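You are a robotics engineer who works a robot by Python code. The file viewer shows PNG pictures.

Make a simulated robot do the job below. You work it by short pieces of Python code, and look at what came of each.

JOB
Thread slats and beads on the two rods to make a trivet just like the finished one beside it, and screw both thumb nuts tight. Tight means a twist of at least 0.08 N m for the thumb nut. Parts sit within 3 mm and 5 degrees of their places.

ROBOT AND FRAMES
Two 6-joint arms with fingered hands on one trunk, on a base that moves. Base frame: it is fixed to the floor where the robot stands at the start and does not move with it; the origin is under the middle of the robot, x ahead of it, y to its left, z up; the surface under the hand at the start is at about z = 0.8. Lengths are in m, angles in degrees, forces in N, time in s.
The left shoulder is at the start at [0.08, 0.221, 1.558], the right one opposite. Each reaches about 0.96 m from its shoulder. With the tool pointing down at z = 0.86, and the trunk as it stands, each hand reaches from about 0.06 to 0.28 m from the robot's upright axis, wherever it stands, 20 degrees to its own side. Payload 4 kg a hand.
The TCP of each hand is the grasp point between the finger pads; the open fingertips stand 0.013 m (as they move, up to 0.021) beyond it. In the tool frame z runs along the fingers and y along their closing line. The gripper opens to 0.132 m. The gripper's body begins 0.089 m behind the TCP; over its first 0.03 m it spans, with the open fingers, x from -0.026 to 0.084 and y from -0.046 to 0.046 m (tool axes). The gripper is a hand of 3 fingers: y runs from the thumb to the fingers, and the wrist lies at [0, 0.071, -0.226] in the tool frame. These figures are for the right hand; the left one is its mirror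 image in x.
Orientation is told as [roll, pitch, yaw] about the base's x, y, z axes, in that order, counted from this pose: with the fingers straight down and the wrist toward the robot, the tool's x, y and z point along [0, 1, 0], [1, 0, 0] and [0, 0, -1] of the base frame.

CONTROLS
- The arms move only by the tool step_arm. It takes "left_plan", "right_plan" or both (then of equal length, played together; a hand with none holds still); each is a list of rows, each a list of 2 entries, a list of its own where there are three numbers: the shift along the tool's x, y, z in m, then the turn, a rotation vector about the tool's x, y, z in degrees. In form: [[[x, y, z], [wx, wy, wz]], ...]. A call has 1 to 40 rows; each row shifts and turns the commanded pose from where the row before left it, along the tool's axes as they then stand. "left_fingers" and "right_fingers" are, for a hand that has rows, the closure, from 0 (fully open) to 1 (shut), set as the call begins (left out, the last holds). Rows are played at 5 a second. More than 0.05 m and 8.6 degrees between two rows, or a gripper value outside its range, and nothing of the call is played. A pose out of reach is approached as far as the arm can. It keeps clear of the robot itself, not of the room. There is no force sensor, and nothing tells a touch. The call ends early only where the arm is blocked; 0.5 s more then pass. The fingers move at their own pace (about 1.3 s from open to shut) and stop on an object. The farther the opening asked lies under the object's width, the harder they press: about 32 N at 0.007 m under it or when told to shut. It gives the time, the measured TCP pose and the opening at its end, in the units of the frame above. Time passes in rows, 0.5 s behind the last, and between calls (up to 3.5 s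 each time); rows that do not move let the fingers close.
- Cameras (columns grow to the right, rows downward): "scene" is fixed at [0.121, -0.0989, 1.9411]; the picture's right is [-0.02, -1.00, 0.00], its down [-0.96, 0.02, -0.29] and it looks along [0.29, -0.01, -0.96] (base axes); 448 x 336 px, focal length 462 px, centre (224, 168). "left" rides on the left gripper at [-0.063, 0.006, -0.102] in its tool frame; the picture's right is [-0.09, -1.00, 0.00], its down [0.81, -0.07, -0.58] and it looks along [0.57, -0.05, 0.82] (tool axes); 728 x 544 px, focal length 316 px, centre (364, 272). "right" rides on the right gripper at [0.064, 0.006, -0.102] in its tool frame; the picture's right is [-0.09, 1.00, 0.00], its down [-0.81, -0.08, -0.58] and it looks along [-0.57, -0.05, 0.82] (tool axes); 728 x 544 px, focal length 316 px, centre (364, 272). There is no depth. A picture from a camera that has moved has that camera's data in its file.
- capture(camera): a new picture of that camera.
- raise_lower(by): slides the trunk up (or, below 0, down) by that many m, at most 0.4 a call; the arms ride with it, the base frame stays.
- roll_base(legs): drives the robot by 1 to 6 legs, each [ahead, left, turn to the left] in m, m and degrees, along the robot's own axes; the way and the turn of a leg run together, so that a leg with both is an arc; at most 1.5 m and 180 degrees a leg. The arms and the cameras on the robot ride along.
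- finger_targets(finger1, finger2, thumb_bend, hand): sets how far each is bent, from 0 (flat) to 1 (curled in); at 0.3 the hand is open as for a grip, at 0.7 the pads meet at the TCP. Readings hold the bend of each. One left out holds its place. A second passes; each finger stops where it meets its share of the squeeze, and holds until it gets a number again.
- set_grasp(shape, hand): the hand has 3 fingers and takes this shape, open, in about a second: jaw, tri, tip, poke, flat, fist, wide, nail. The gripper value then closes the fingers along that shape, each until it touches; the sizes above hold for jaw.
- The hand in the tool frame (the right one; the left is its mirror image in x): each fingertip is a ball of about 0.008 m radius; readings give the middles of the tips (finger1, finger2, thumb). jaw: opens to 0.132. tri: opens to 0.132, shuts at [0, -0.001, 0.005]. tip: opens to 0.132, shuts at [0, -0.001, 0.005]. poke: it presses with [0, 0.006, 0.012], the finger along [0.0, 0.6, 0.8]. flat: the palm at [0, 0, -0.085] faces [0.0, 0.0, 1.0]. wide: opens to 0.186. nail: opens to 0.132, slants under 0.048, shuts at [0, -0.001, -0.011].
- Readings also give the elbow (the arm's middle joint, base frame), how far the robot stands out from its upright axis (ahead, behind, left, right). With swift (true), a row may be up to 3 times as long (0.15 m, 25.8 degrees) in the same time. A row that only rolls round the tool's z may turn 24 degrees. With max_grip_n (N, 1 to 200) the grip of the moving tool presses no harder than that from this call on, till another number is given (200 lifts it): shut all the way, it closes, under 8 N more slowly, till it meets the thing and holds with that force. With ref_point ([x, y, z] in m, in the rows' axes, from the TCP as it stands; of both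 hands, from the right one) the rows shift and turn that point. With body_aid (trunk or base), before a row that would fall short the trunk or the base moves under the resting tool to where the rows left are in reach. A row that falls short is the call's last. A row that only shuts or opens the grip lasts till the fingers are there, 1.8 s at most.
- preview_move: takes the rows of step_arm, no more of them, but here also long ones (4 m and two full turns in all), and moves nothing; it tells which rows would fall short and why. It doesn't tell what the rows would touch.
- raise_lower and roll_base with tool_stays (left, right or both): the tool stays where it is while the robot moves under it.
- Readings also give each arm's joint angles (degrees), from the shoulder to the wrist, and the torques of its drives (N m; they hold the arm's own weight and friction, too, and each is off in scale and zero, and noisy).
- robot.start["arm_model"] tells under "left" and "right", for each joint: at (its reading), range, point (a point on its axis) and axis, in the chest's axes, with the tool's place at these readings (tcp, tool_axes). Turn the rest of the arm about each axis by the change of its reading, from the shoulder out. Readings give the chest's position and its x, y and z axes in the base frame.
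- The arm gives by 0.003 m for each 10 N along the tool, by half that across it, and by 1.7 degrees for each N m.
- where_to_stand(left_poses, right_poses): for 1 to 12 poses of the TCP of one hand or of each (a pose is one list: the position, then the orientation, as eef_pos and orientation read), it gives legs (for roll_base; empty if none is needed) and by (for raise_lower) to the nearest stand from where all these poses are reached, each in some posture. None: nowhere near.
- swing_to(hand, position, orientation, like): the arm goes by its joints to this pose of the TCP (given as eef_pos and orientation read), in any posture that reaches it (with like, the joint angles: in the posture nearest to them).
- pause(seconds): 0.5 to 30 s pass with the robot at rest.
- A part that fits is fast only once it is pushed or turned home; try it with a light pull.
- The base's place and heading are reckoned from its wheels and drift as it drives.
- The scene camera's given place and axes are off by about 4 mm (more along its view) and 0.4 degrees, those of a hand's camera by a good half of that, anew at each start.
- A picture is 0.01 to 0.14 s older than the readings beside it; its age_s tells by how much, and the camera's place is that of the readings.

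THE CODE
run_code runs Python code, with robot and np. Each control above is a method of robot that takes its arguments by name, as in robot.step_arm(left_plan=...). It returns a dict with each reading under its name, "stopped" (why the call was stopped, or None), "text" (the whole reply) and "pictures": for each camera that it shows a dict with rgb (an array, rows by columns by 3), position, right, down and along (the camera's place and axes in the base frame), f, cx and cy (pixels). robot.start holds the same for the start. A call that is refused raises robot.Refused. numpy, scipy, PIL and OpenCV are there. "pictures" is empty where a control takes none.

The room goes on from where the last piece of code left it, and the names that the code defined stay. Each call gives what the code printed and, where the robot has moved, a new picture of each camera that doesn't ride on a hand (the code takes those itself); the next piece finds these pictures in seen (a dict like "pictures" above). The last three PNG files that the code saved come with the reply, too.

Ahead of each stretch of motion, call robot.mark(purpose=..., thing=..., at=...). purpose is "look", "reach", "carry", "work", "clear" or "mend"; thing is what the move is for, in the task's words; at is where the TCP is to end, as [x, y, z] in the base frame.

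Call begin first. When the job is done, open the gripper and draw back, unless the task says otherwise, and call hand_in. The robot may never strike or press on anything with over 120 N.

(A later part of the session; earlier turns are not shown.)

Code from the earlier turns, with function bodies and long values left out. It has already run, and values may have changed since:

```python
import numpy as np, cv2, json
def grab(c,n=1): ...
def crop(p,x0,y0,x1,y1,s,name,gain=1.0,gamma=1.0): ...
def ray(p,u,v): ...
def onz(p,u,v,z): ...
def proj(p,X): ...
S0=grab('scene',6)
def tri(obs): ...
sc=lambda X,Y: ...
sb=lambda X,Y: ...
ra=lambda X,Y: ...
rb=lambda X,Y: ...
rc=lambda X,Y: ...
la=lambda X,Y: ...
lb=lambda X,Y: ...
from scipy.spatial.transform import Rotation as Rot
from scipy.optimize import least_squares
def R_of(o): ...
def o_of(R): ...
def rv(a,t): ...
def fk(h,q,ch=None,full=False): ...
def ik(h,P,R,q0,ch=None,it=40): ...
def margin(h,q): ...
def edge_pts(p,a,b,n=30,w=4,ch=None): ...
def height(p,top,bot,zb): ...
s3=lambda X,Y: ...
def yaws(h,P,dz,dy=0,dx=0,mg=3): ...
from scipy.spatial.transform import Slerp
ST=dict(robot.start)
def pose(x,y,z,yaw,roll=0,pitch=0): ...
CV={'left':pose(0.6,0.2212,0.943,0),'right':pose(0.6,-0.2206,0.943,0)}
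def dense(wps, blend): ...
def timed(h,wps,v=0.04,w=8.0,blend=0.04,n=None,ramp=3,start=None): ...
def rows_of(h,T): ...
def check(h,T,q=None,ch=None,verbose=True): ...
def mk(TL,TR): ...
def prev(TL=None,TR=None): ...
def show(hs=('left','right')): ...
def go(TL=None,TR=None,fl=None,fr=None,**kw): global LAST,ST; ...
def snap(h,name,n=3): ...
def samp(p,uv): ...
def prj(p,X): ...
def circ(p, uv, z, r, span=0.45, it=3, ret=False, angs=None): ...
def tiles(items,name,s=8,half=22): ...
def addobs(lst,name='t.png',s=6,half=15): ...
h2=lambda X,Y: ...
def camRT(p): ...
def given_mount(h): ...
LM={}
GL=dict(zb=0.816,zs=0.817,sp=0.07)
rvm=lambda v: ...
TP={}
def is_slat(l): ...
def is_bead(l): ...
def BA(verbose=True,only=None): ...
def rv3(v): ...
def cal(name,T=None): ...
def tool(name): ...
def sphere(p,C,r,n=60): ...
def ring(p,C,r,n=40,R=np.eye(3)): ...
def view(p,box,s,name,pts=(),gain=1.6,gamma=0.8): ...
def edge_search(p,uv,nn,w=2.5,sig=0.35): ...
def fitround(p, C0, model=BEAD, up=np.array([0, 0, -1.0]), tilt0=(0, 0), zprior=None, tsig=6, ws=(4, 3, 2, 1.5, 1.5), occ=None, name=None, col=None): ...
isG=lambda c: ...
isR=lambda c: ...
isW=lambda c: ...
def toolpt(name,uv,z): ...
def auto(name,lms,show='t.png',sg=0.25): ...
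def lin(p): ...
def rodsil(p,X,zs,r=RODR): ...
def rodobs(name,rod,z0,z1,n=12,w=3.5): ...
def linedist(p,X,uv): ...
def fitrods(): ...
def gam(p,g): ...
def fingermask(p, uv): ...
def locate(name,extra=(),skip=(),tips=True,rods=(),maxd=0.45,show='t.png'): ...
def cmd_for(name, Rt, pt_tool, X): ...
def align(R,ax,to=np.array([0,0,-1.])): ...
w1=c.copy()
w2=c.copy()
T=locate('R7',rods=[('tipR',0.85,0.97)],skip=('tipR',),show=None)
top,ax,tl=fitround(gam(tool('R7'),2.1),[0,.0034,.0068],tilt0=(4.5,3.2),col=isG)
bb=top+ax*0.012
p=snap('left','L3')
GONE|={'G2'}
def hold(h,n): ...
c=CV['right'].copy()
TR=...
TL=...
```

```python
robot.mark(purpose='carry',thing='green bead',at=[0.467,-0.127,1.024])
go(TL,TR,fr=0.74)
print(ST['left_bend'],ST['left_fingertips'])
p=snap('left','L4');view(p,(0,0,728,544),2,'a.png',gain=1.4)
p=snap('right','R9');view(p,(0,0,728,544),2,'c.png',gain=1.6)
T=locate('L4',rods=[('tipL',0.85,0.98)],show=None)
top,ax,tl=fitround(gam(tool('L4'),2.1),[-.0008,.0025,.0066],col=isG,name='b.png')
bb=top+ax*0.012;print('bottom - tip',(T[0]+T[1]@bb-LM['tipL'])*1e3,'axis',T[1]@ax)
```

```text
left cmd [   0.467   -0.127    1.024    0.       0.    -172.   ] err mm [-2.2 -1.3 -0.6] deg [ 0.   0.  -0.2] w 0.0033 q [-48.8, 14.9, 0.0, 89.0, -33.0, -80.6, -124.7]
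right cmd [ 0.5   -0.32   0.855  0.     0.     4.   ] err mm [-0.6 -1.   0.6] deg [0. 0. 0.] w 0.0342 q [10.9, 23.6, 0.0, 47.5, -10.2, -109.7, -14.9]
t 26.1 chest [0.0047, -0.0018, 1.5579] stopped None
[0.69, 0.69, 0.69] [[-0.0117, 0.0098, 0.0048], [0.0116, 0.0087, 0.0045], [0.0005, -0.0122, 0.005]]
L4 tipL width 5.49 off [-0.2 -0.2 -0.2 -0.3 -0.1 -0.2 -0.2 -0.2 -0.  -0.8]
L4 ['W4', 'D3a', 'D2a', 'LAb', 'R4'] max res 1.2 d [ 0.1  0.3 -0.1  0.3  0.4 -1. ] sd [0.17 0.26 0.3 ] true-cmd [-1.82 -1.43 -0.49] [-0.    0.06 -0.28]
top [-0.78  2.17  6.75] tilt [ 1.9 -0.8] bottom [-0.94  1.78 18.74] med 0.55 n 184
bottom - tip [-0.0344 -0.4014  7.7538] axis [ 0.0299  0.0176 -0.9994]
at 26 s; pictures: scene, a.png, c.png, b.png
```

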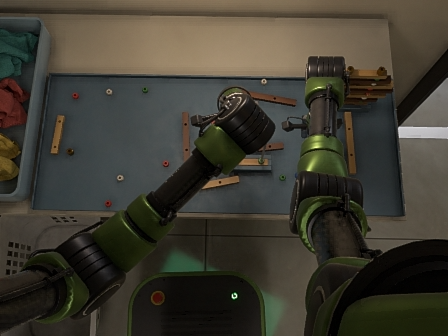

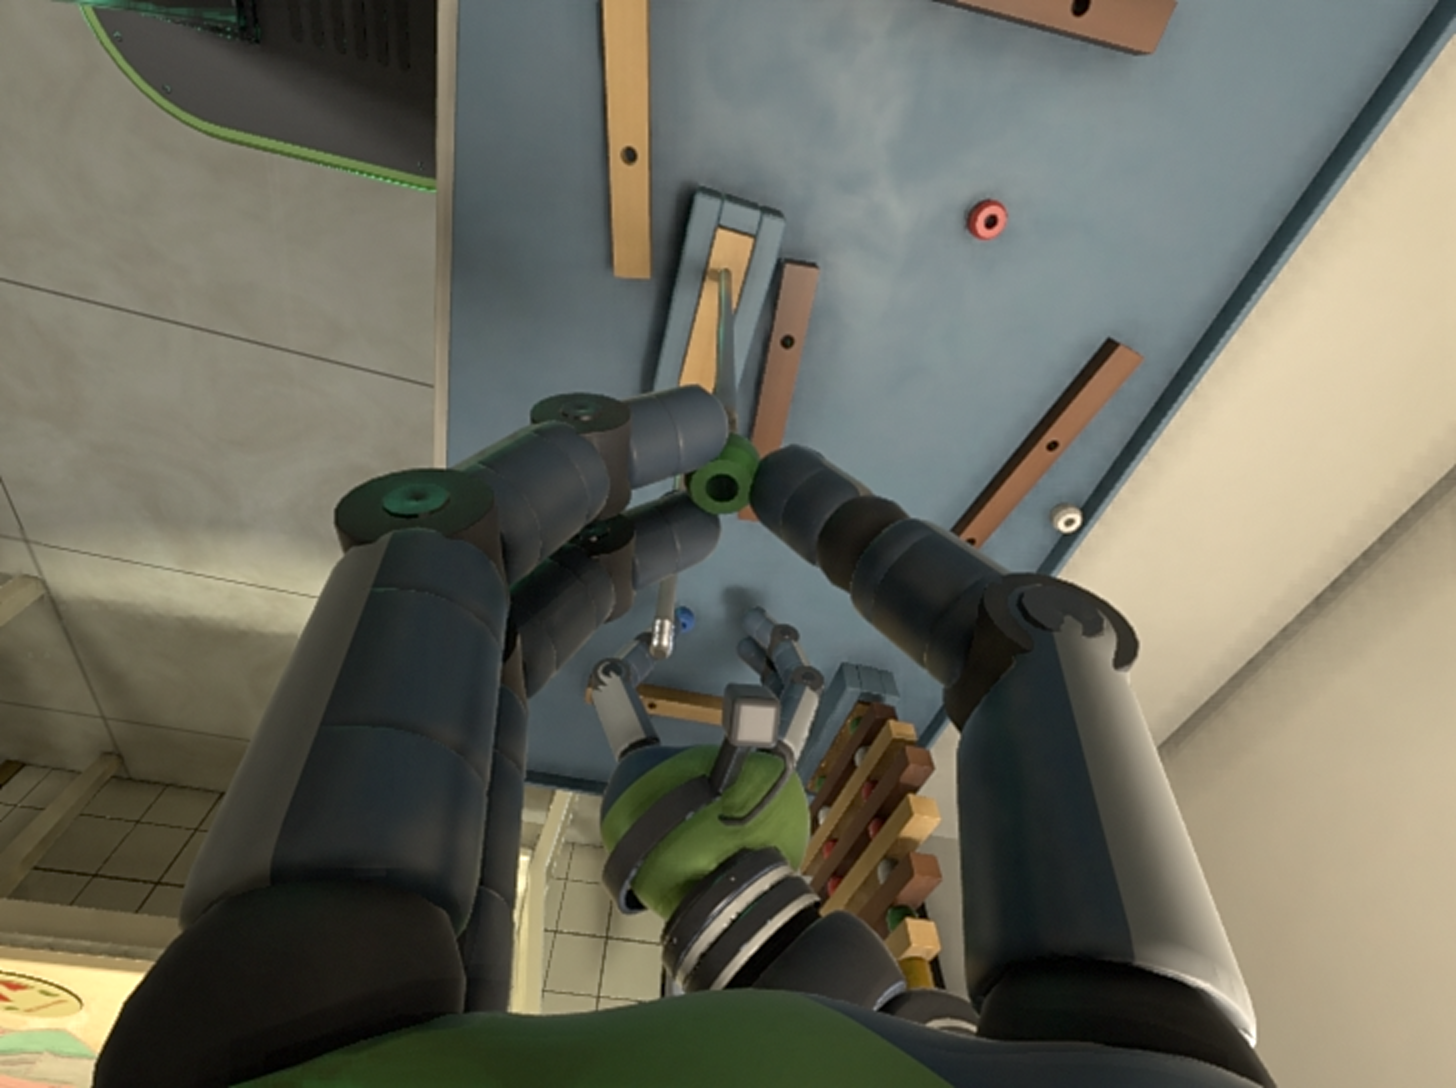

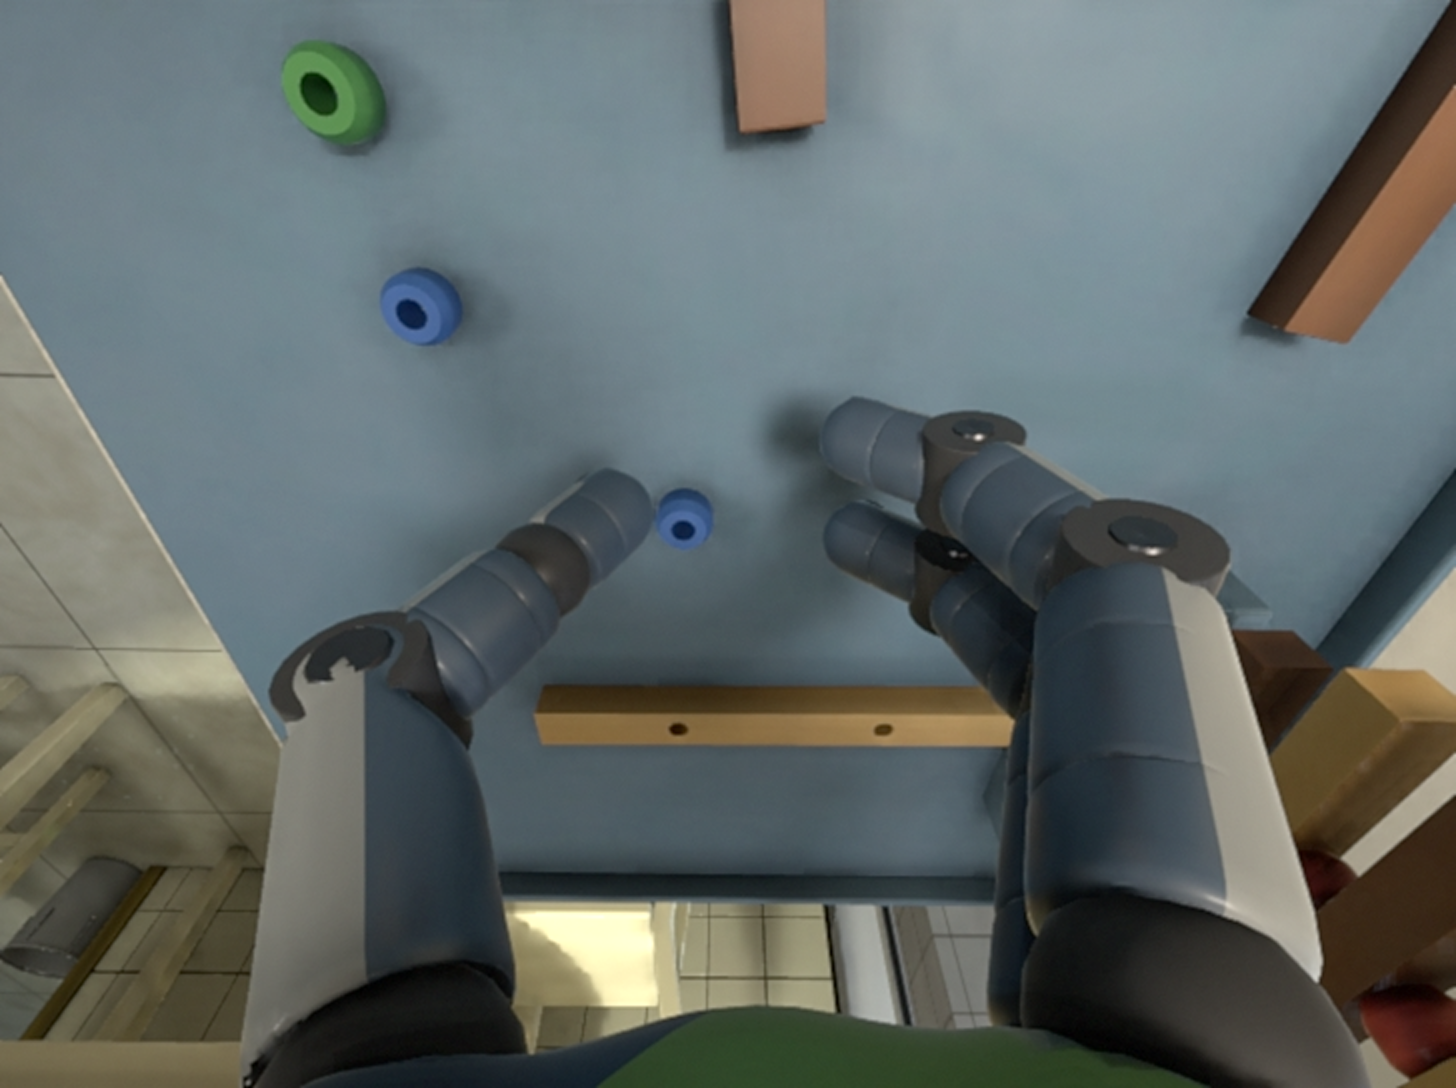

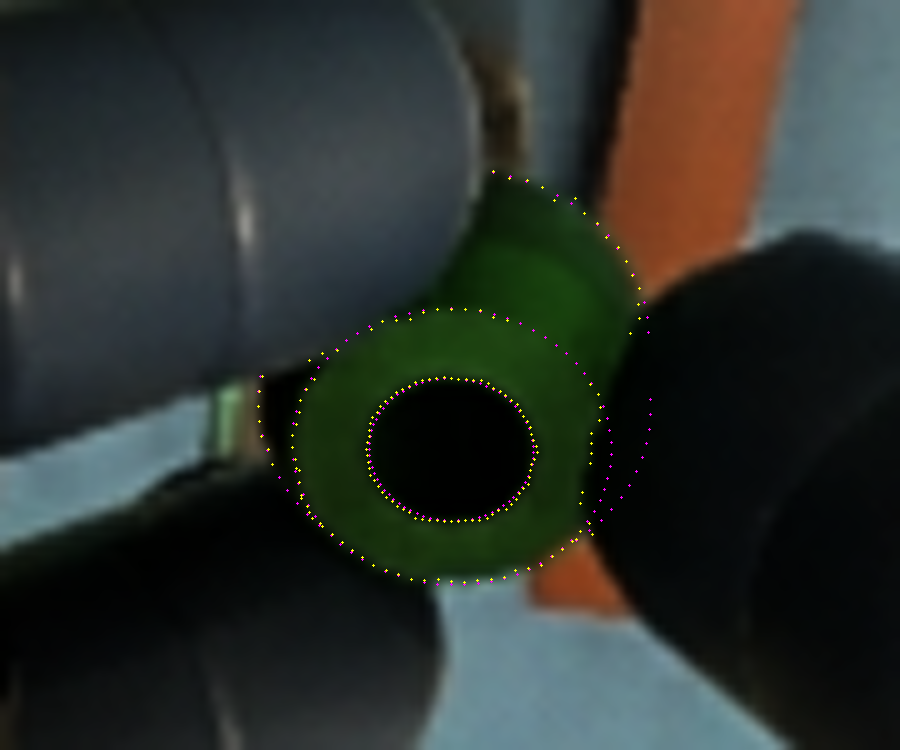

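```python
p=cal('L4');uv=prj(p,LM['tipR']);c_,r_,e_=circ(p,uv,0.997,0.002,span=0.4);print('tipR pred',uv,'seen',c_,r_,e_)
def thread_bead(h,name,rod,top,ax,col,zend=0.94,frac=1.0):
    T=TP[name];bb=top+ax*0.012
    Rt=align(T[1],ax);Rt=Slerp([0,1],Rot.from_matrix([T[1],Rt]))(frac).as_matrix()
    gap=(T[0]+T[1]@bb-LM[rod])[2]
    w1=cmd_for(name,Rt,bb,LM[rod]+[0,0,min(0.003,gap-0.001)]);w2=cmd_for(name,Rt,bb,LM[rod]+[0,0,-0.006])
    Tj=np.r_[timed(h,[w1],v=0.004,w=2,ramp=1),timed(h,[w2],v=0.0025,ramp=0.6,start=w1)]
    go(*((Tj,None) if h=='left' else (None,Tj)))
    n2=name+'i';p=snap(h,n2)
    T2=locate(n2,rods=[(rod,max(0.85,STACK+0.02),0.97)],skip=(rod,),show=None)
    x=np.degrees([-ax[1],ax[0]])
    t2,a2,_=fitround(gam(tool(n2),2.1),top,tilt0=x,col=col)
    u0=prj(tool(n2),top);u1=prj(tool(n2),t2);d=(T2[0]+T2[1]@(t2+a2*0.012)-LM[rod])*1e3
    print('bottom-tip',d,'shift px',u1-u0,'turn',np.degrees(np.linalg.norm(a2-ax)))
    view(p,(310,180,430,290),8,'b.png',gain=2)
    if d[2]>-4.2 or np.linalg.norm(u1-u0)>2.2 or np.degrees(np.linalg.norm(a2-ax))>5: print('CHECK');return False
    c=CV[h].copy();c[2]=zend;Tj=timed(h,[c],v=0.014)
    go(*((Tj,None) if h=='left' else (None,Tj)))
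    p=snap(h,name+'d',1);view(p,(290,150,460,330),5,'c.png',gain=2);return True
STACK=0.832
robot.mark(purpose='carry',thing='green bead',at=[0.465,-0.127,0.94])
thread_bead('left','L4','tipL',top,ax,isG)
```

```text
tipR pred [329.3434 329.0065] seen [329.5415 327.3858] 0.002073375071779178 0.10496554073596907
left cmd [   0.4676   -0.1263    1.0102    0.7688   -1.8305 -172.0132] err mm [-1.2 -0.8  1.2] deg [-0.   0.1 -0.1] w 0.0033 q [-47.7, 15.0, 0.0, 87.0, -30.9, -79.1, -124.5]
t 27.7 chest [0.0048, -0.0018, 1.5579] stopped None
L4i tipL width 5.41 off [-0.2  0.  -0.1 -0.1  0.   0.1 -0.1  0.1]
L4i ['D3a', 'D2a', 'LAb', 'R4', 'tipR'] max res 3.4 d [ 0.  -0.5  0.3  0.4 -0.4 -1.7] sd [0.15 0.26 0.25] true-cmd [-1.52 -1.42  1.33] [ 0.01  0.1  -0.26]
top [-0.96  2.19  6.47] tilt [ 1.8 -0.5] bottom [-1.06  1.81 18.46] med 0.6 n 185
bottom-tip [ 0.2375  0.1391 -3.898 ] shift px [-0.0178 -0.0429] turn 0.2980052330361462
CHECK
at 28 s; pictures: scene, b.png
```

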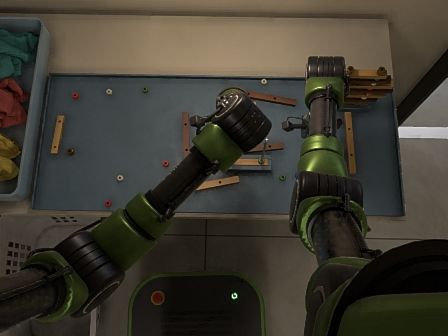

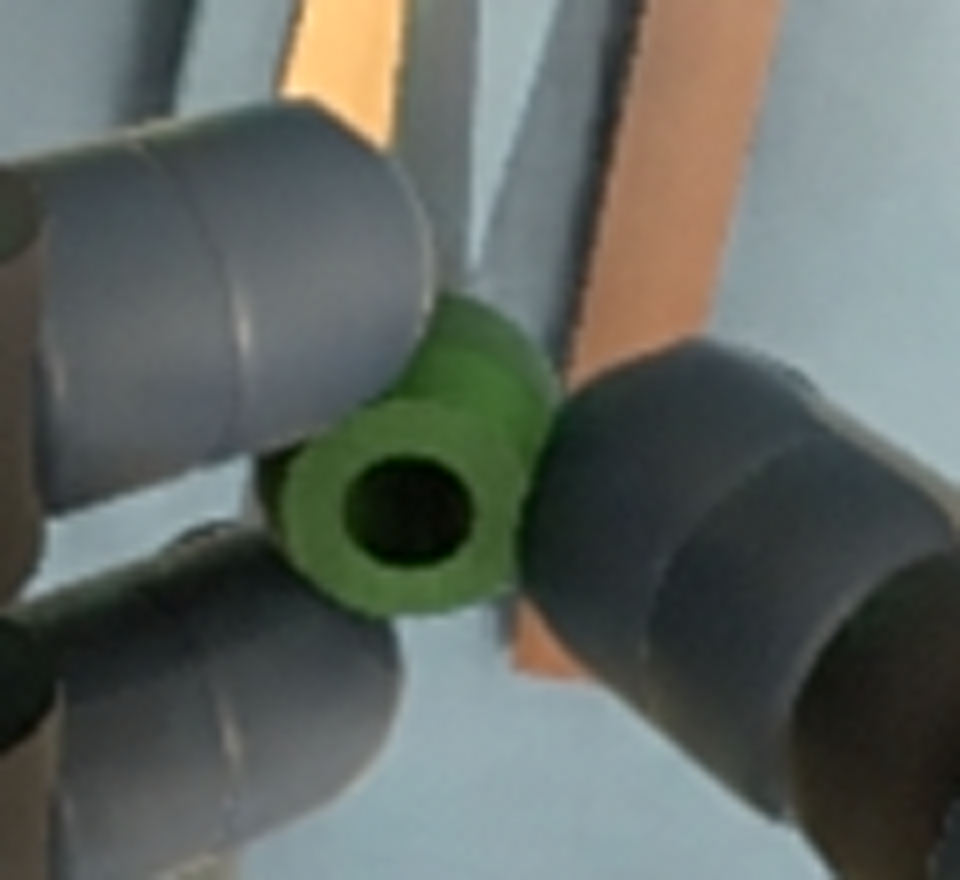

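```python
c=CV['left'].copy();c[2]=0.94;Tj=timed('left',[c],v=0.014)
go(Tj,None)
p=snap('left','L4d',1);view(p,(290,150,460,330),5,'c.png',gain=2)
p=cal('L4');view(p,(315,300,345,340),22,'a.png',[ring(p,LM['tipR'],0.002),ring(p,LM['tipR']-[0,0,.0005],0.0025)],1.3)
p=cal('L4');view(p,(390,320,490,500),7,'b.png',gain=1.6)
```

```text
left cmd [   0.4676   -0.1263    0.94      0.7688   -1.8305 -172.0132] err mm [-1.5 -0.2 -0.6] deg [-0.   0.1 -0.1] w 0.0033 q [-47.7, 14.9, 0.0, 75.3, -32.6, -69.1, -118.1]
t 29.9 chest [0.0047, -0.0018, 1.5579] stopped None
at 30 s; pictures: scene, c.png, a.png, b.png
```

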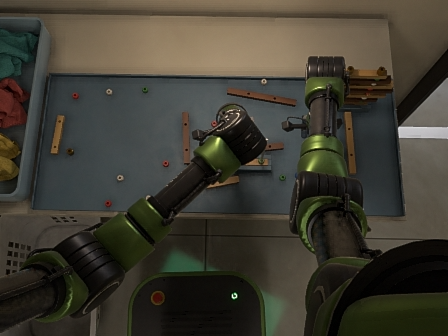

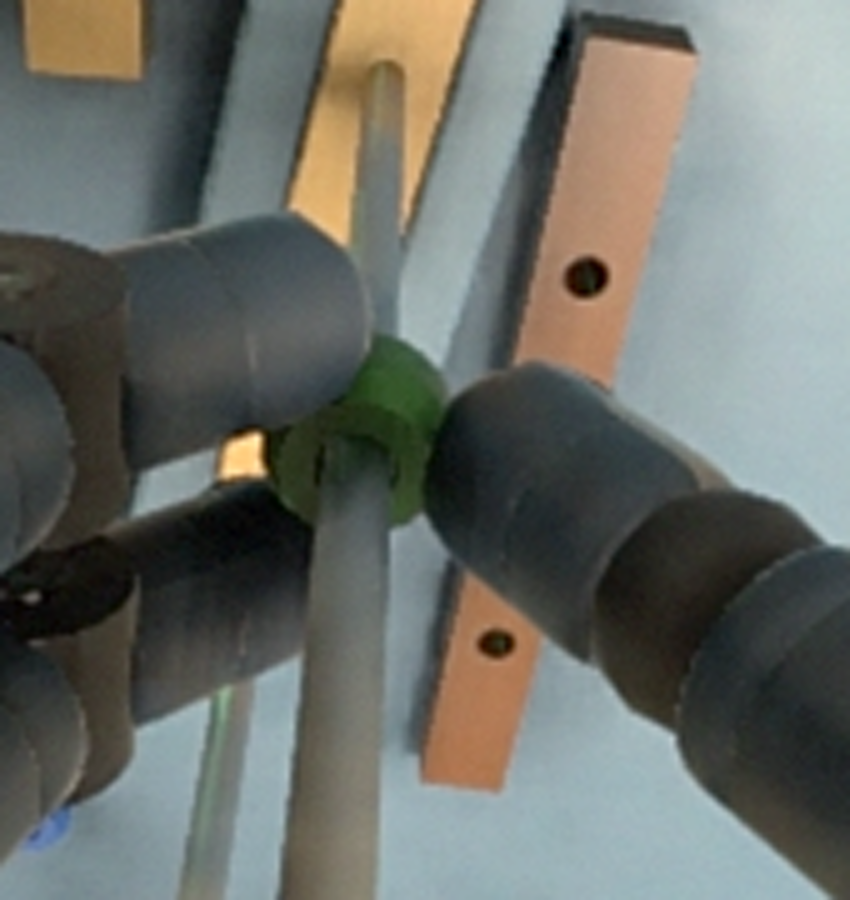

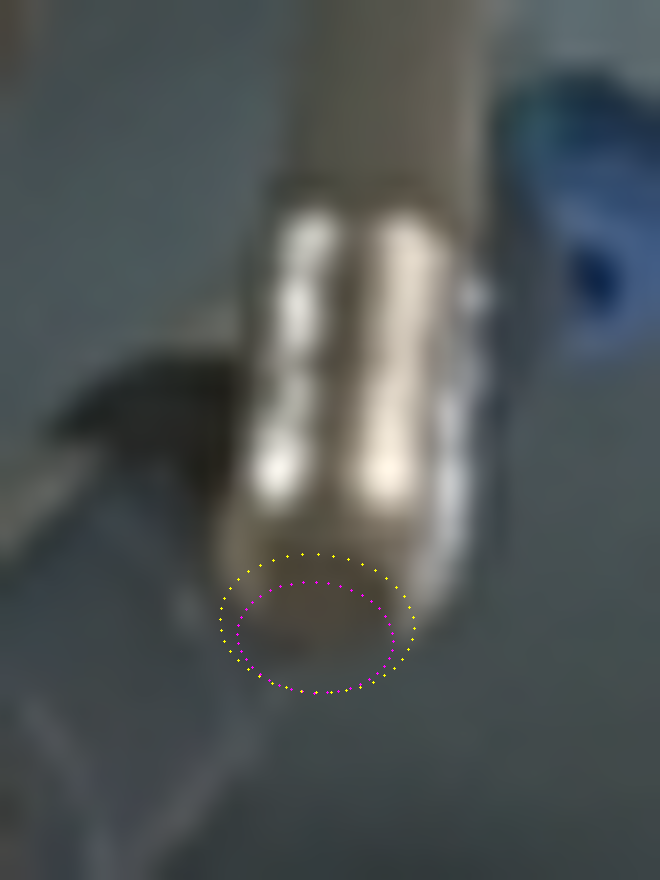

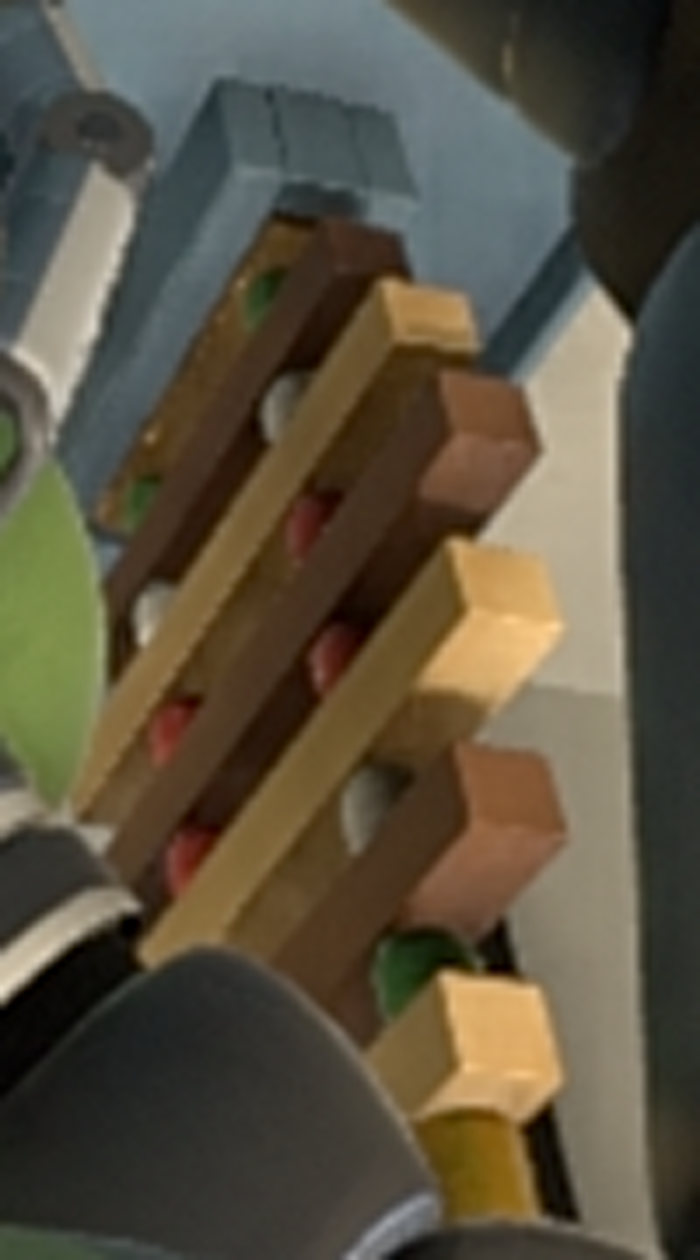

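```python
zs=GL['zs']
locate('R9',show=None)
def ends(sl,pic,pts):
    p=cal(pic);a,b=LM[sl+'a'],LM[sl+'b'];u=(a-b)/np.linalg.norm(a-b);c=(a+b)/2;n=np.array([-u[1],u[0],0])
    print(sl,pic,[(round(float((X-c)@u*1e3),1),round(float((X-c)@n*1e3),1)) for X in [onz(p,q[0]/2,q[1]/2,zs) for q in pts]])
ends('D2','R1',[(1232,257),(1181,316)]);ends('D2','R9',[(740,132),(826,122)])
ends('D3','R2',[(186,442),(160,493),(846,817),(808,840)])
ends('D1','L2',[(614,747),(613,782)]);ends('D1','L1',[(756,738),(725,753)])
ends('LA','L1',[(281,181),(351,236),(62,593),(117,618)])
ends('LB','R0',[(458,723),(465,743),(760,712),(760,732)])
ends('SS','L0',[(701,526),(696,555),(931,561),(920,589)])
# model: slat ends from the scene picture, corrected by the offset to the hand cameras
idx=[('W1',sc(356,106)),('W2',sc(400,451)),('R2',sc(352,552)),('W3',sc(514,533)),('G2',sc(530,366)),('R3',sc(583,393)),('R4',sc(777,234)),('G3',sc(956,218)),('W4',sc(976,65)),('D1a',sb(255,242)),('D1b',sb(265,498)),('LAa',sb(323,874)),('LAb',sb(599,822)),('SSa',sc(158,226)),('SSb',sc(140,328)),('LBa',sc(1316,256)),('LBb',sc(1326,359)),('D3a',sc(913,114)),('D2a',sb(826,491)),('tipL',sb(740,389)),('tipR',sb(1064,394))]
def mks(x,p=S0):
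    R=rv3(x[3:]*1e-3);q=dict(p);q.update(position=S0['position']+x[:3]*1e-3,right=R@S0['right'],down=R@S0['down'],along=R@S0['along']);return q
s=least_squares(lambda x:np.r_[np.concatenate([(prj(mks(x),LM[l])-o[1:])/0.3 for l,o in idx]),x[:3]/5,x[3:]/7],np.zeros(6));SX=s.x;print(SX,np.abs(s.fun).max())
SC=mks(SX)
LM['G1']=onz(SC,*sc(500,97)[1:],0.8168);print('G1',LM['G1'])
p=cal('L4')
for k,(X,Y) in enumerate([(330,222),(385,283),(440,372),(448,542),(457,745),(443,975)]):
    z=0.8316+0.025*(k+1); print('end',k+1,onz(p,390+X/7,320+Y/7,z))
for k,(a,b) in enumerate([((265,572),(750,585)),((200,515),(870,535)),((165,470),(968,490)),((148,405),(1052,420)),((207,365),(1063,375)),((305,320),(1030,330)),((425,250),(980,262))]):
    z=0.8316+0.025*k;A=onz(SC,305+a[0]/12,55+a[1]/12,z);B=onz(SC,305+b[0]/12,55+b[1]/12,z);print(k,A,B,round(np.linalg.norm(A-B),4),((A+B)/2)[1].round(4))
```

```text
R9 ['G4', 'LBb'] max res 0.2 d [-0.8  0.5 -0.   0.2  0.2 -0.5] sd [0.13 0.11 0.18] true-cmd [-1.28 -0.81  0.61] [-0.07  0.   -0.04]
D2 R1 [(69.7, 7.5), (69.6, -7.6)]
D2 R9 [(-69.9, 7.9), (-69.9, -8.0)]
D3 R2 [(-91.4, 8.0), (-91.8, -7.1), (90.6, 8.5), (91.2, -7.6)]
D1 L2 [(-69.7, 7.7), (-70.1, -7.9)]
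D1 L1 [(69.4, 8.1), (69.6, -7.3)]
LA L1 [(82.8, 7.8), (83.3, -8.1), (-82.8, 7.9), (-82.1, -8.0)]
LB R0 [(-81.2, 8.7), (-82.5, -8.4), (84.3, 7.8), (83.7, -8.9)]
SS L0 [(52.3, -7.8), (52.0, 7.8), (-51.7, -8.2), (-52.7, 8.0)]
[ 0.6168  0.5452 -8.0393  1.3708  8.3965 -2.4462] 1.6078616154088305
G1 [0.6748 0.0988 0.8168]
end 1 [ 0.6109 -0.3497  0.8566]
end 2 [ 0.6103 -0.3357  0.8816]
end 3 [ 0.61   -0.326   0.9066]
end 4 [ 0.6081 -0.3334  0.9316]
end 5 [ 0.6077 -0.3445  0.9566]
end 6 [ 0.605  -0.3584  0.9816]
0 [ 0.617  -0.3773  0.8316] [ 0.6112 -0.4818  0.8316] 0.1047 -0.4296
1 [ 0.6192 -0.3584  0.8566] [ 0.6109 -0.4998  0.8566] 0.1417 -0.4291
2 [ 0.618  -0.346   0.8816] [ 0.6092 -0.512   0.8816] 0.1663 -0.429
3 [ 0.6208 -0.3378  0.9066] [ 0.6127 -0.5212  0.9066] 0.1836 -0.4295
4 [ 0.617  -0.3445  0.9316] [ 0.6104 -0.5144  0.9316] 0.17 -0.4294
5 [ 0.6138 -0.3582  0.9566] [ 0.608  -0.4988  0.9566] 0.1407 -0.4285
6 [ 0.6153 -0.3757  0.9816] [ 0.61   -0.4809  0.9816] 0.1053 -0.4283
at 30 s; pictures: none, as the robot has not moved
```

```python
p=cal('R5');print('stand corners',[onz(p,335+X/9,110+Y/9,0.83) for X,Y in [(42,48)]],onz(p,381,100.5,0.83))
p=cal('R0');print('stand corner',onz(p,778/4,762/4,0.83),onz(p,831/4,715/4,0.8048))
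p=cal('L4');T=TP['R9']
def ony(p,u,v,T,xt=0):
    d=T[1].T@ray(p,u,v);o=T[1].T@(p['position']-T[0]);return o+d*(xt-o[0])/d[0]
for q in [(601,815),(606,780),(622,908),(640,757),(808,810),(805,860),(670,960),(590,685),(820,680),(720,690),(780,740)]: print(q,ony(p,q[0]/2,q[1]/2,T),ony(p,q[0]/2,q[1]/2,T,0.025))
view(p,(270,290,470,510),6,'a.png',gain=1.6)
```

```text
stand corners [array([ 0.477 , -0.2243,  0.83  ])] [ 0.4385 -0.2222  0.83  ]
stand corner [ 0.4783 -0.224   0.83  ] [ 0.4774 -0.2241  0.8048]
(601, 815) [ 0.     -0.0451 -0.1142] [ 0.025  -0.0438 -0.1293]
(606, 780) [ 0.     -0.0456 -0.0971] [ 0.025  -0.0443 -0.114 ]
(622, 908) [ 0.     -0.0312 -0.1514] [ 0.025  -0.0312 -0.1629]
(640, 757) [ 0.     -0.0318 -0.0834] [ 0.025  -0.0318 -0.1015]
(808, 810) [ 0.      0.0472 -0.103 ] [ 0.025   0.0395 -0.1192]
(805, 860) [ 0.      0.0433 -0.1265] [ 0.025   0.036  -0.1405]
(670, 960) [ 0.     -0.0115 -0.1681] [ 0.025  -0.0135 -0.178 ]
(590, 685) [ 0.     -0.0622 -0.0428] [ 0.025  -0.0592 -0.0649]
(820, 680) [ 0.      0.0631 -0.0214] [ 0.025   0.0539 -0.0456]
(720, 690) [ 0.      0.006  -0.0368] [ 0.025   0.0023 -0.0595]
(780, 740) [ 0.      0.0368 -0.0655] [ 0.025   0.0302 -0.0854]
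at 30 s; pictures: a.png
```

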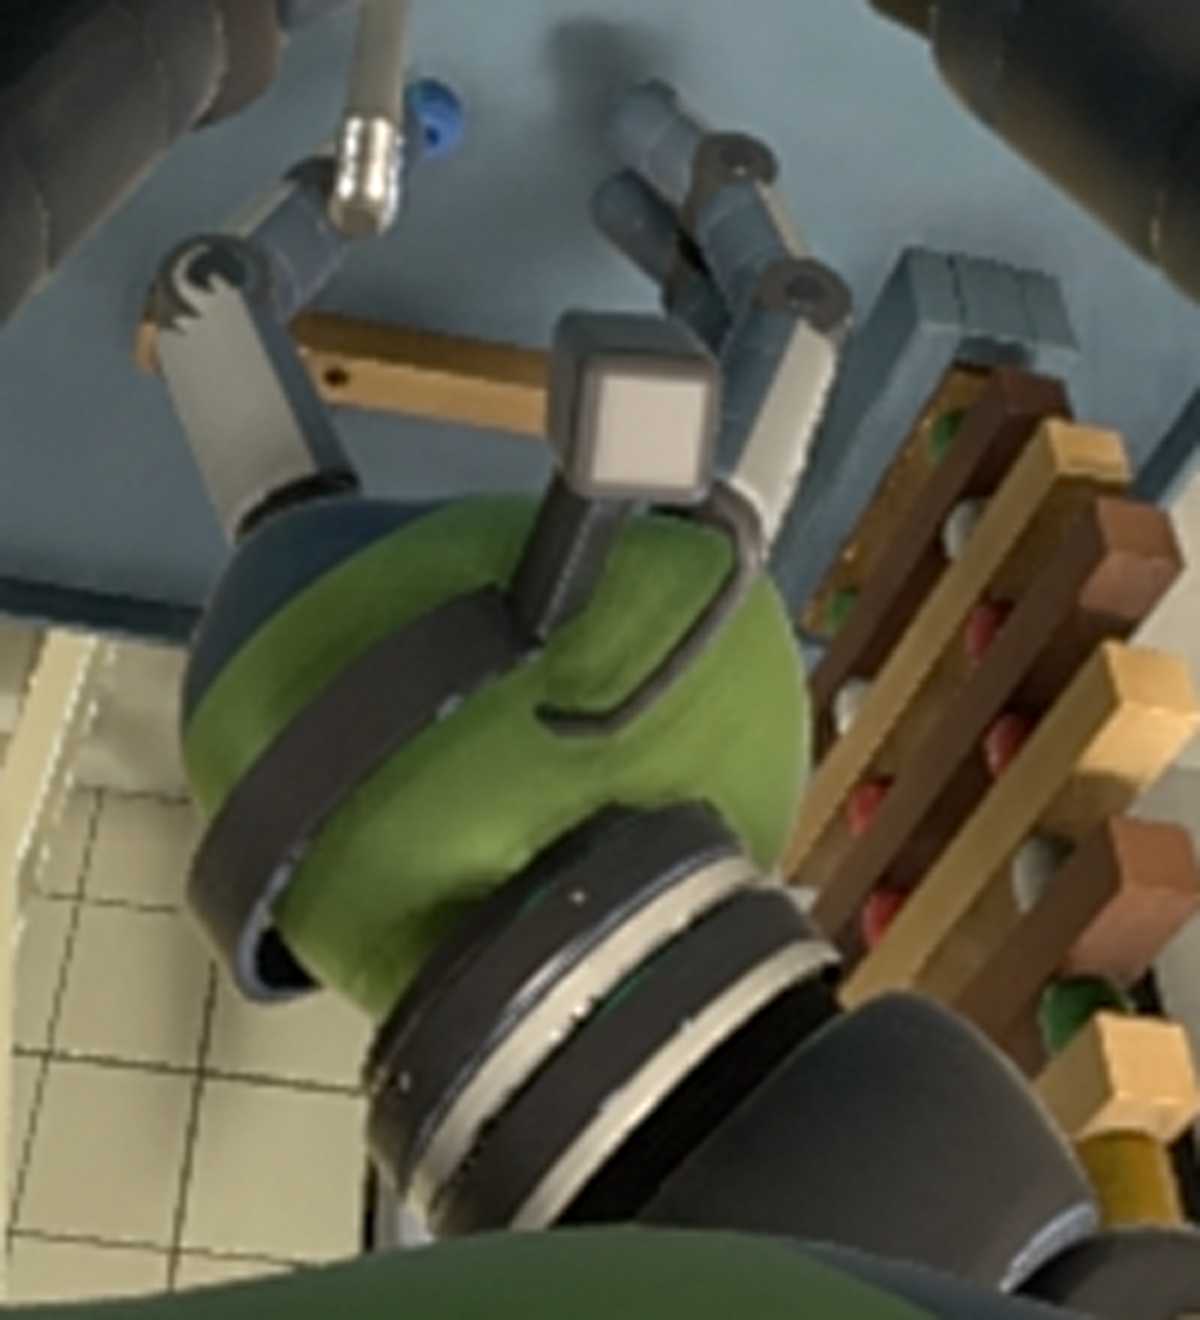

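```python
def slat_frame(sl):
    a,b=LM[sl+'a'],LM[sl+'b'];u=(a-b);u[2]=0;u/=np.linalg.norm(u);return (a+b)/2,u
def bead_xy(l,yaw,err=(-0.0018,-0.001)):
    y=np.radians(yaw);return LM[l][:2]-0.0015*np.array([np.cos(y),np.sin(y)])-err
c,u=slat_frame('D2');g=c-0.05*u;yw=np.degrees(np.arctan2(-u[0],u[1]));print(g,yw)
gx,gy=g[0]+0.0012,g[1]+0.0005
x,y=bead_xy('W2',-150)
TL=np.r_[hold('left',2),timed('left',[pose(0.461,-0.08,0.94,-172,0.7,-1.8),pose(0.44,0.12,0.90,-155),pose(x,y,0.86,-150),pose(x,y,0.828,-150)],v=0.035,blend=[0.02,0.06,0.02])]
TR=np.r_[hold('right',6),timed('right',[pose(gx,gy,0.855,yw),pose(gx,gy,0.827,yw)],v=0.018,blend=0.018)]
prev(TL,TR)
robot.mark(purpose='reach',thing='dark slat',at=[gx,gy,0.827])
go(TL,TR,fl=0.74)
p=snap('right','R10');view(p,(0,0,728,544),2,'a.png',gain=1.6)
p=snap('left','L5');view(p,(0,0,728,544),2,'b.png',gain=1.6)
T=locate('R10',extra=('D2b',),show=None);print([T[1].T@(LM[l]-T[0]) for l in ('D2a','D2b')])
T=locate('L5',extra=('W2',),show=None);print(T[1].T@(LM['W2']-T[0]))
```

```text
[ 0.5067 -0.2385  0.8176] 4.3659325105047175
left 15 rows; min margin 46.2 at 3 [ -45.   12.    0.   79.  -32.  -69. -121.] end [ -18.   -7.    0.   82.  -37.  -52. -114.]
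right 15 rows; min margin 5.1 at 10 [   4.   24.    0.   46.   -5. -110.   -8.] end [   1.   30.    0.   32.   -4. -101.   -5.]
every row is in reach
left fingertips at the last pose, as now bent (base frame): [[0.42, 0.162, 0.823], [0.433, 0.142, 0.823], [0.445, 0.163, 0.823]]
right fingertips at the last pose, as now bent (base frame): [[0.53, -0.225, 0.823], [0.532, -0.248, 0.823], [0.48, -0.24, 0.824]]
left cmd [   0.4355    0.1575    0.828     0.        0.     -150.    ] err mm [-0.4 -1.5  0.1] deg [-0.   0.1 -0.3] w 0.0334 q [-18.7, -7.6, 0.0, 82.2, -37.5, -52.1, -113.9]
right cmd [ 0.5079 -0.238   0.827   0.      0.      4.3659] err mm [-1.6  0.2  0.9] deg [0.1 0.2 0. ] w 0.0342 q [1.4, 27.8, 0.0, 35.1, -3.7, -102.7, -5.3]
t 35.2 chest [0.0023, -0.0007, 1.5584] stopped None
R10 ['G4', 'D2b'] max res 0.0 d [-0.2 -0.1  0.1 -0.   0.  -0. ] sd [0.07 0.12 0.19] true-cmd [-1.75  0.13  0.77] [0.11 0.12 0.02]
[array([0.0843, 0.0006, 0.0104]), array([0.0143, 0.0005, 0.0102])]
L5 ['W2', 'R2', 'R3'] max res 1.2 d [-0.6  0.4  0.4  0.2 -0.   0.6] sd [0.06 0.07 0.14] true-cmd [-1.31 -1.28  0.08] [-0.04  0.1  -0.24]
[-0.0005  0.0018  0.0113]
at 35 s; pictures: scene, a.png, b.png
```

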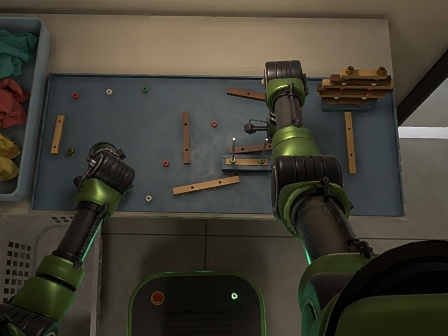

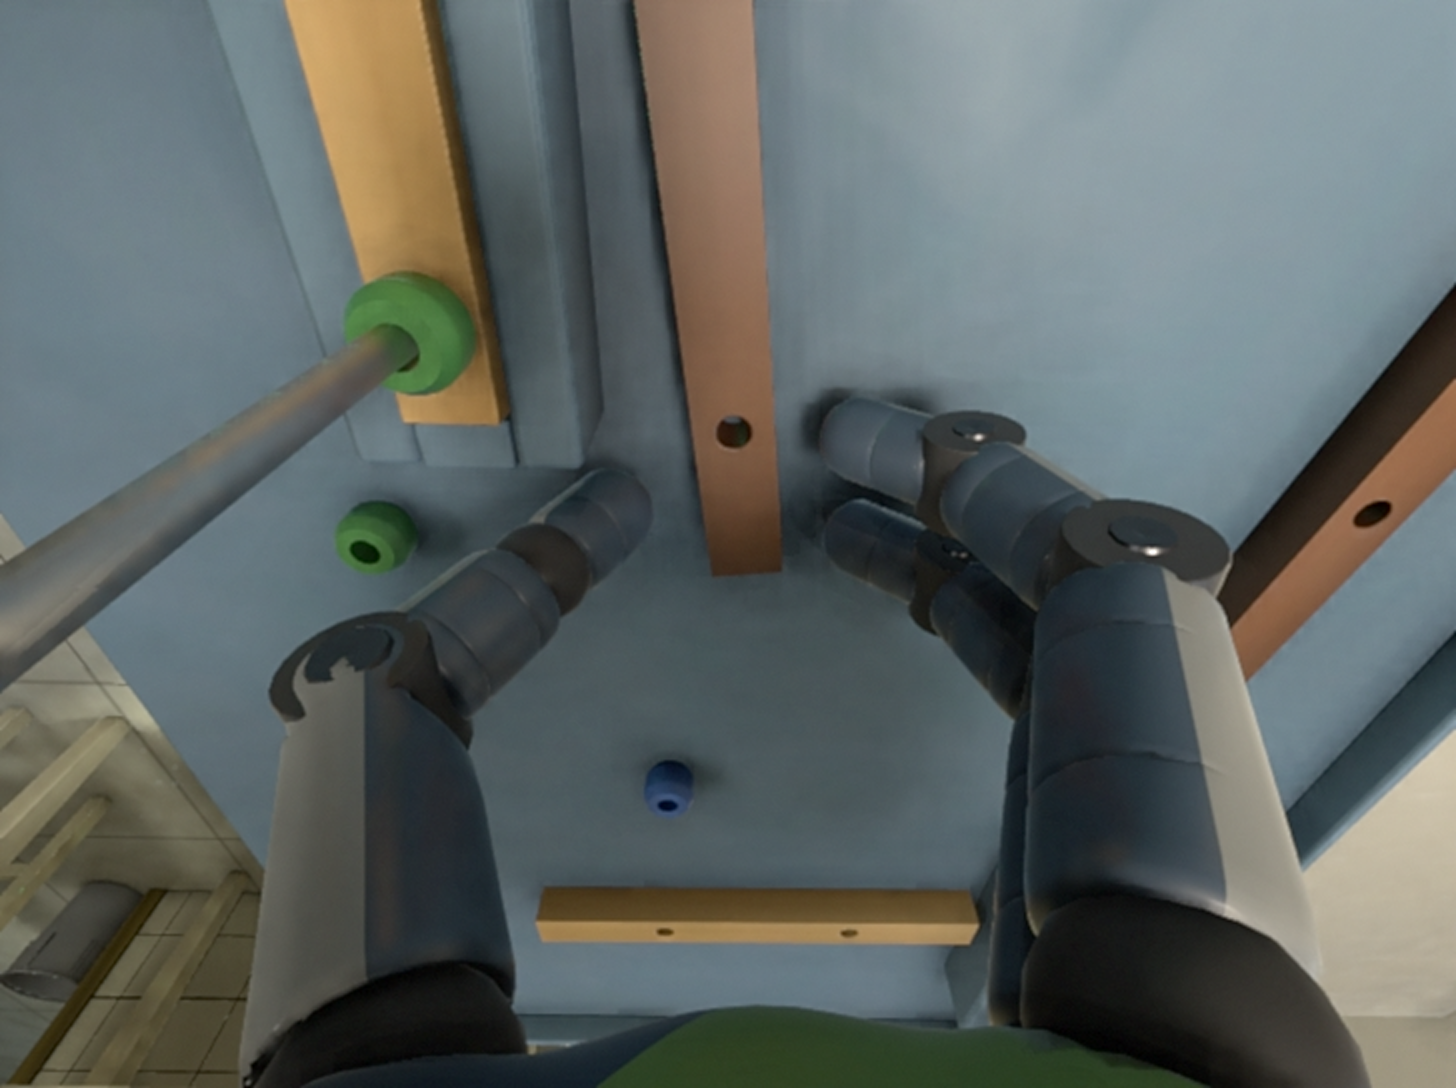

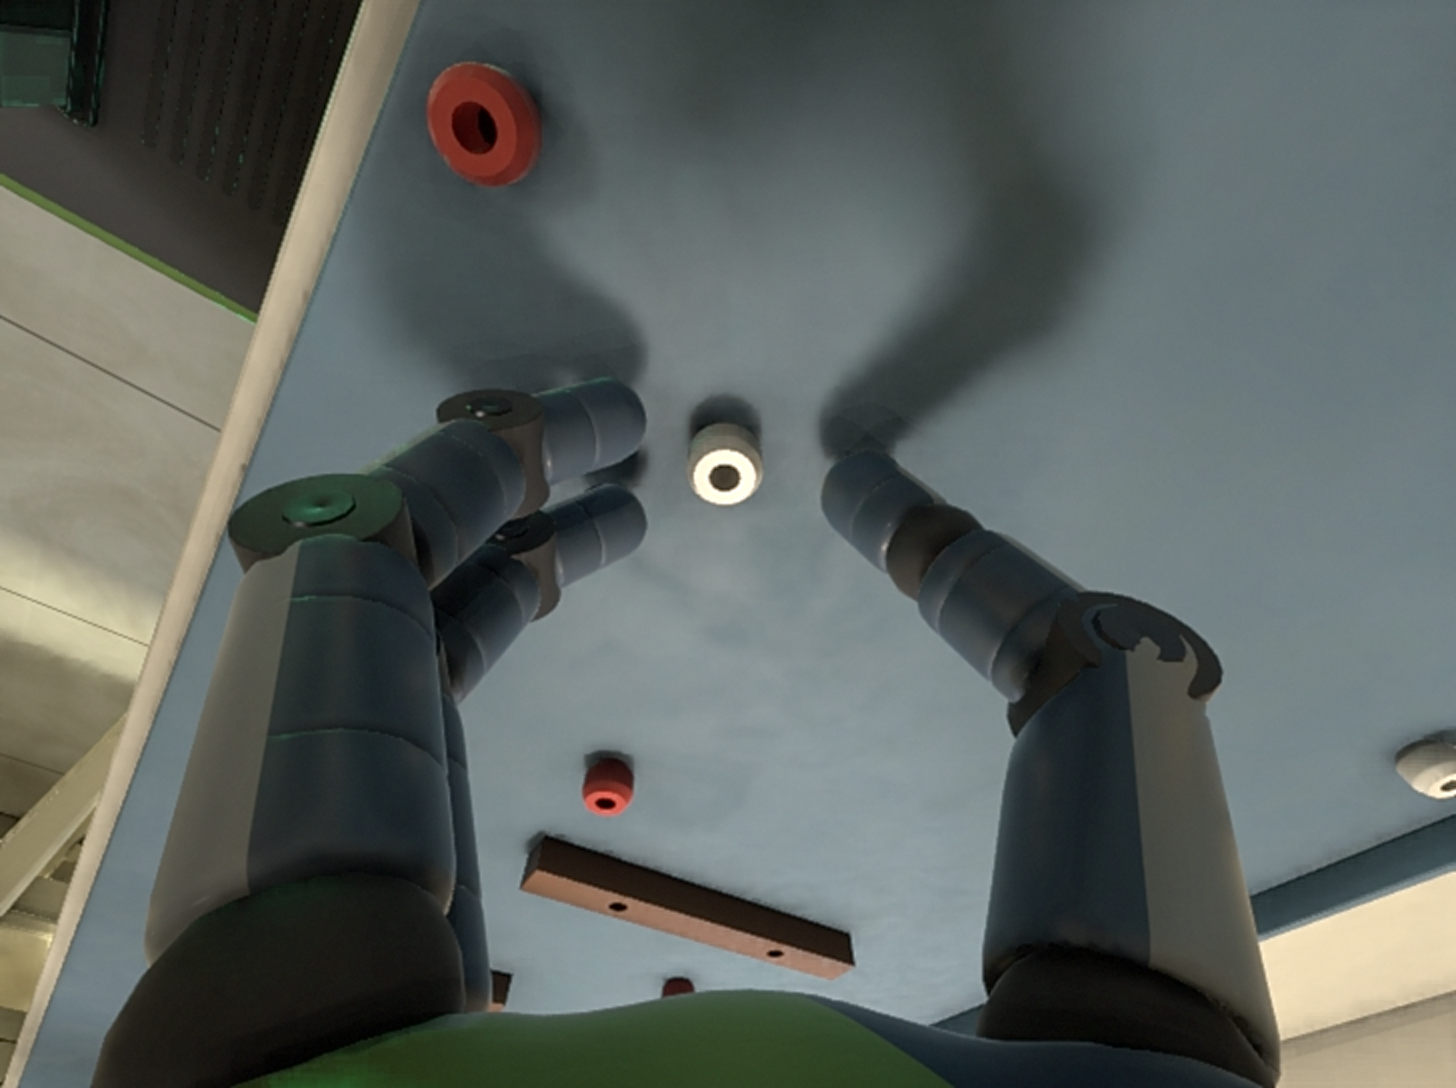

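```python
SW=0.0079;SH=0.0035;SLEN=dict(D1=0.1396,D2=0.1396,D3=0.182,LA=0.1658,LB=0.1658,SS=0.1044);STH=0.013
def fitslat(p,c0,L,r0=(0,0,0),ws=(4,3,2,1.5,1.5),name=None,zprior=None,occ=None,g=2.0,rollsig=3):
    pg=gam(p,g);pts=[];tan=[];grp=[]
    xs=np.arange(-L/2+0.003,L/2-0.002,0.002)
    for sgn in (1,-1):
        pts+=[[x,sgn*SW,0] for x in xs];tan+=[[-sgn,0,0]]*len(xs);grp+=[0]*len(xs)
        ys=np.linspace(-0.006,0.006,13);pts+=[[sgn*L/2,y,0] for y in ys];tan+=[[0,sgn,0]]*13;grp+=[1]*13
        th=np.linspace(0,2*np.pi,36,endpoint=False);pts+=[[sgn*0.035+SH*np.cos(t),SH*np.sin(t),0] for t in th];tan+=[[np.sin(t),-np.cos(t),0] for t in th];grp+=[2]*36
    pts=np.array(pts);tan=np.array(tan,float);grp=np.array(grp);inn=np.c_[-tan[:,1],tan[:,0],0*tan[:,0]]
    X=lambda x,P=pts:x[:3]*1e-3+P@rv3(np.radians(x[3:])).T
    x=np.r_[np.array(c0)*1e3,r0].astype(float)
    for w in ws:
        Q=prj(p,X(x));t=prj(p,X(x,pts+tan*1e-4))-Q;N=np.c_[t[:,1],-t[:,0]];N/=np.linalg.norm(N,axis=1)[:,None]
        I=prj(p,X(x,pts+inn*0.0018));ci=samp(p,I)
        m=(Q[:,0]>6)&(Q[:,0]<722)&(Q[:,1]>6)&(Q[:,1]<490)&(ci[:,0]>1.2*ci[:,2])
        m&=~((grp==0)&(np.abs(X(x)[:,0])<0.027))
        if occ: m&=~occ(Q)
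        d,gg=edge_search(pg,Q[m],N[m],w);E=Q[m]+N[m]*d[:,None];wt=np.clip(gg/5,0,1)
        def f(x):
            r=((prj(p,X(x))[m]-E)*N[m]).sum(1)*wt/0.3
            return np.r_[r,(x[3]-r0[0])/rollsig*2,[] if zprior is None else [(x[2]-zprior[0]*1e3)/(zprior[1]*1e3)*2]]
        s=least_squares(f,x,loss='cauchy',f_scale=1.0 if w<3 else 3);x=s.x
    R=rv3(np.radians(x[3:]));c=x[:3]*1e-3;H=np.array([c+R@[0.035,0,0],c-R@[0.035,0,0]])
    print('centre',x[:3].round(2),'rot',x[3:].round(2),'holes',(H*1e3).round(2).tolist(),'med',np.median(np.abs(s.fun)).round(2),'n',np.bincount(grp[m]))
    if name:
        Qm=prj(p,X(x))[m];y0=max(0,int(Qm[:,1].min())-10);y1=min(544,int(Qm[:,1].max())+10);view(p,(280,y0,450,y1),max(2,min(6,1400//(y1-y0))),name,[Qm,E[wt>0.5]],1.6)
    return c,R,x
T=TP['R10'];print(T[1].T@((LM['D2a']+LM['D2b'])/2-T[0]))
for g_ in (1,2): fitslat(tool('R10'),[0.0493,0.0005,0.0103],0.1396,g=g_)
c=CV['right'].copy();c[2]=0.8212;c[0]+=0.0008
robot.mark(purpose='reach',thing='dark slat',at=c[:3].tolist())
go(None,timed('right',[c],v=0.004,ramp=1))
go(None,hold('right',3),fr=1.0,max_grip_n=12)
print(ST['right_bend'],ST['right_fingertips'])
p=snap('right','R11');fitslat(tool('R11'),[0.0493,0,0.0055],0.1396,name='a.png')
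```

```text
[0.0493 0.0005 0.0103]
centre [49.56  0.37  9.42] rot [-0.22  0.44 -0.23] holes [[84.55, 0.24, 9.15], [14.56, 0.51, 9.69]] med 0.37 n [49 13 36]
centre [49.42  0.4  10.05] rot [-0.45 -0.09 -0.26] holes [[84.42, 0.24, 10.11], [14.42, 0.55, 10.0]] med 0.37 n [49 13 36]
right cmd [ 0.5087 -0.238   0.8212  0.      0.      4.3659] err mm [-0.8 -1.1  1.7] deg [0.1 0.1 0. ] w 0.0343 q [1.4, 29.2, 0.0, 31.5, -3.7, -100.5, -5.2]
t 36.1 chest [0.0024, -0.0007, 1.5585] stopped None
right cmd [ 0.5087 -0.238   0.8212  0.      0.      4.3659] err mm [ 0.6 -1.3  2. ] deg [ 0.1 -0.1  0. ] w 0.0114 q [1.5, 29.3, 0.0, 31.5, -3.7, -100.5, -5.2]
t 37.4 chest [0.0018, -0.0004, 1.5585] stopped None
[0.65, 0.65, 0.67] [[0.0119, 0.0154, 0.0064], [-0.0123, 0.0158, 0.0062], [0.0002, -0.0145, 0.0037]]
centre [53.22  0.78 -4.98] rot [-2.56  4.7  -0.93] holes [[88.1, 0.15, -7.83], [18.34, 1.41, -2.13]] med 0.83 n [35 12 36]
at 37 s; pictures: scene, a.png
```

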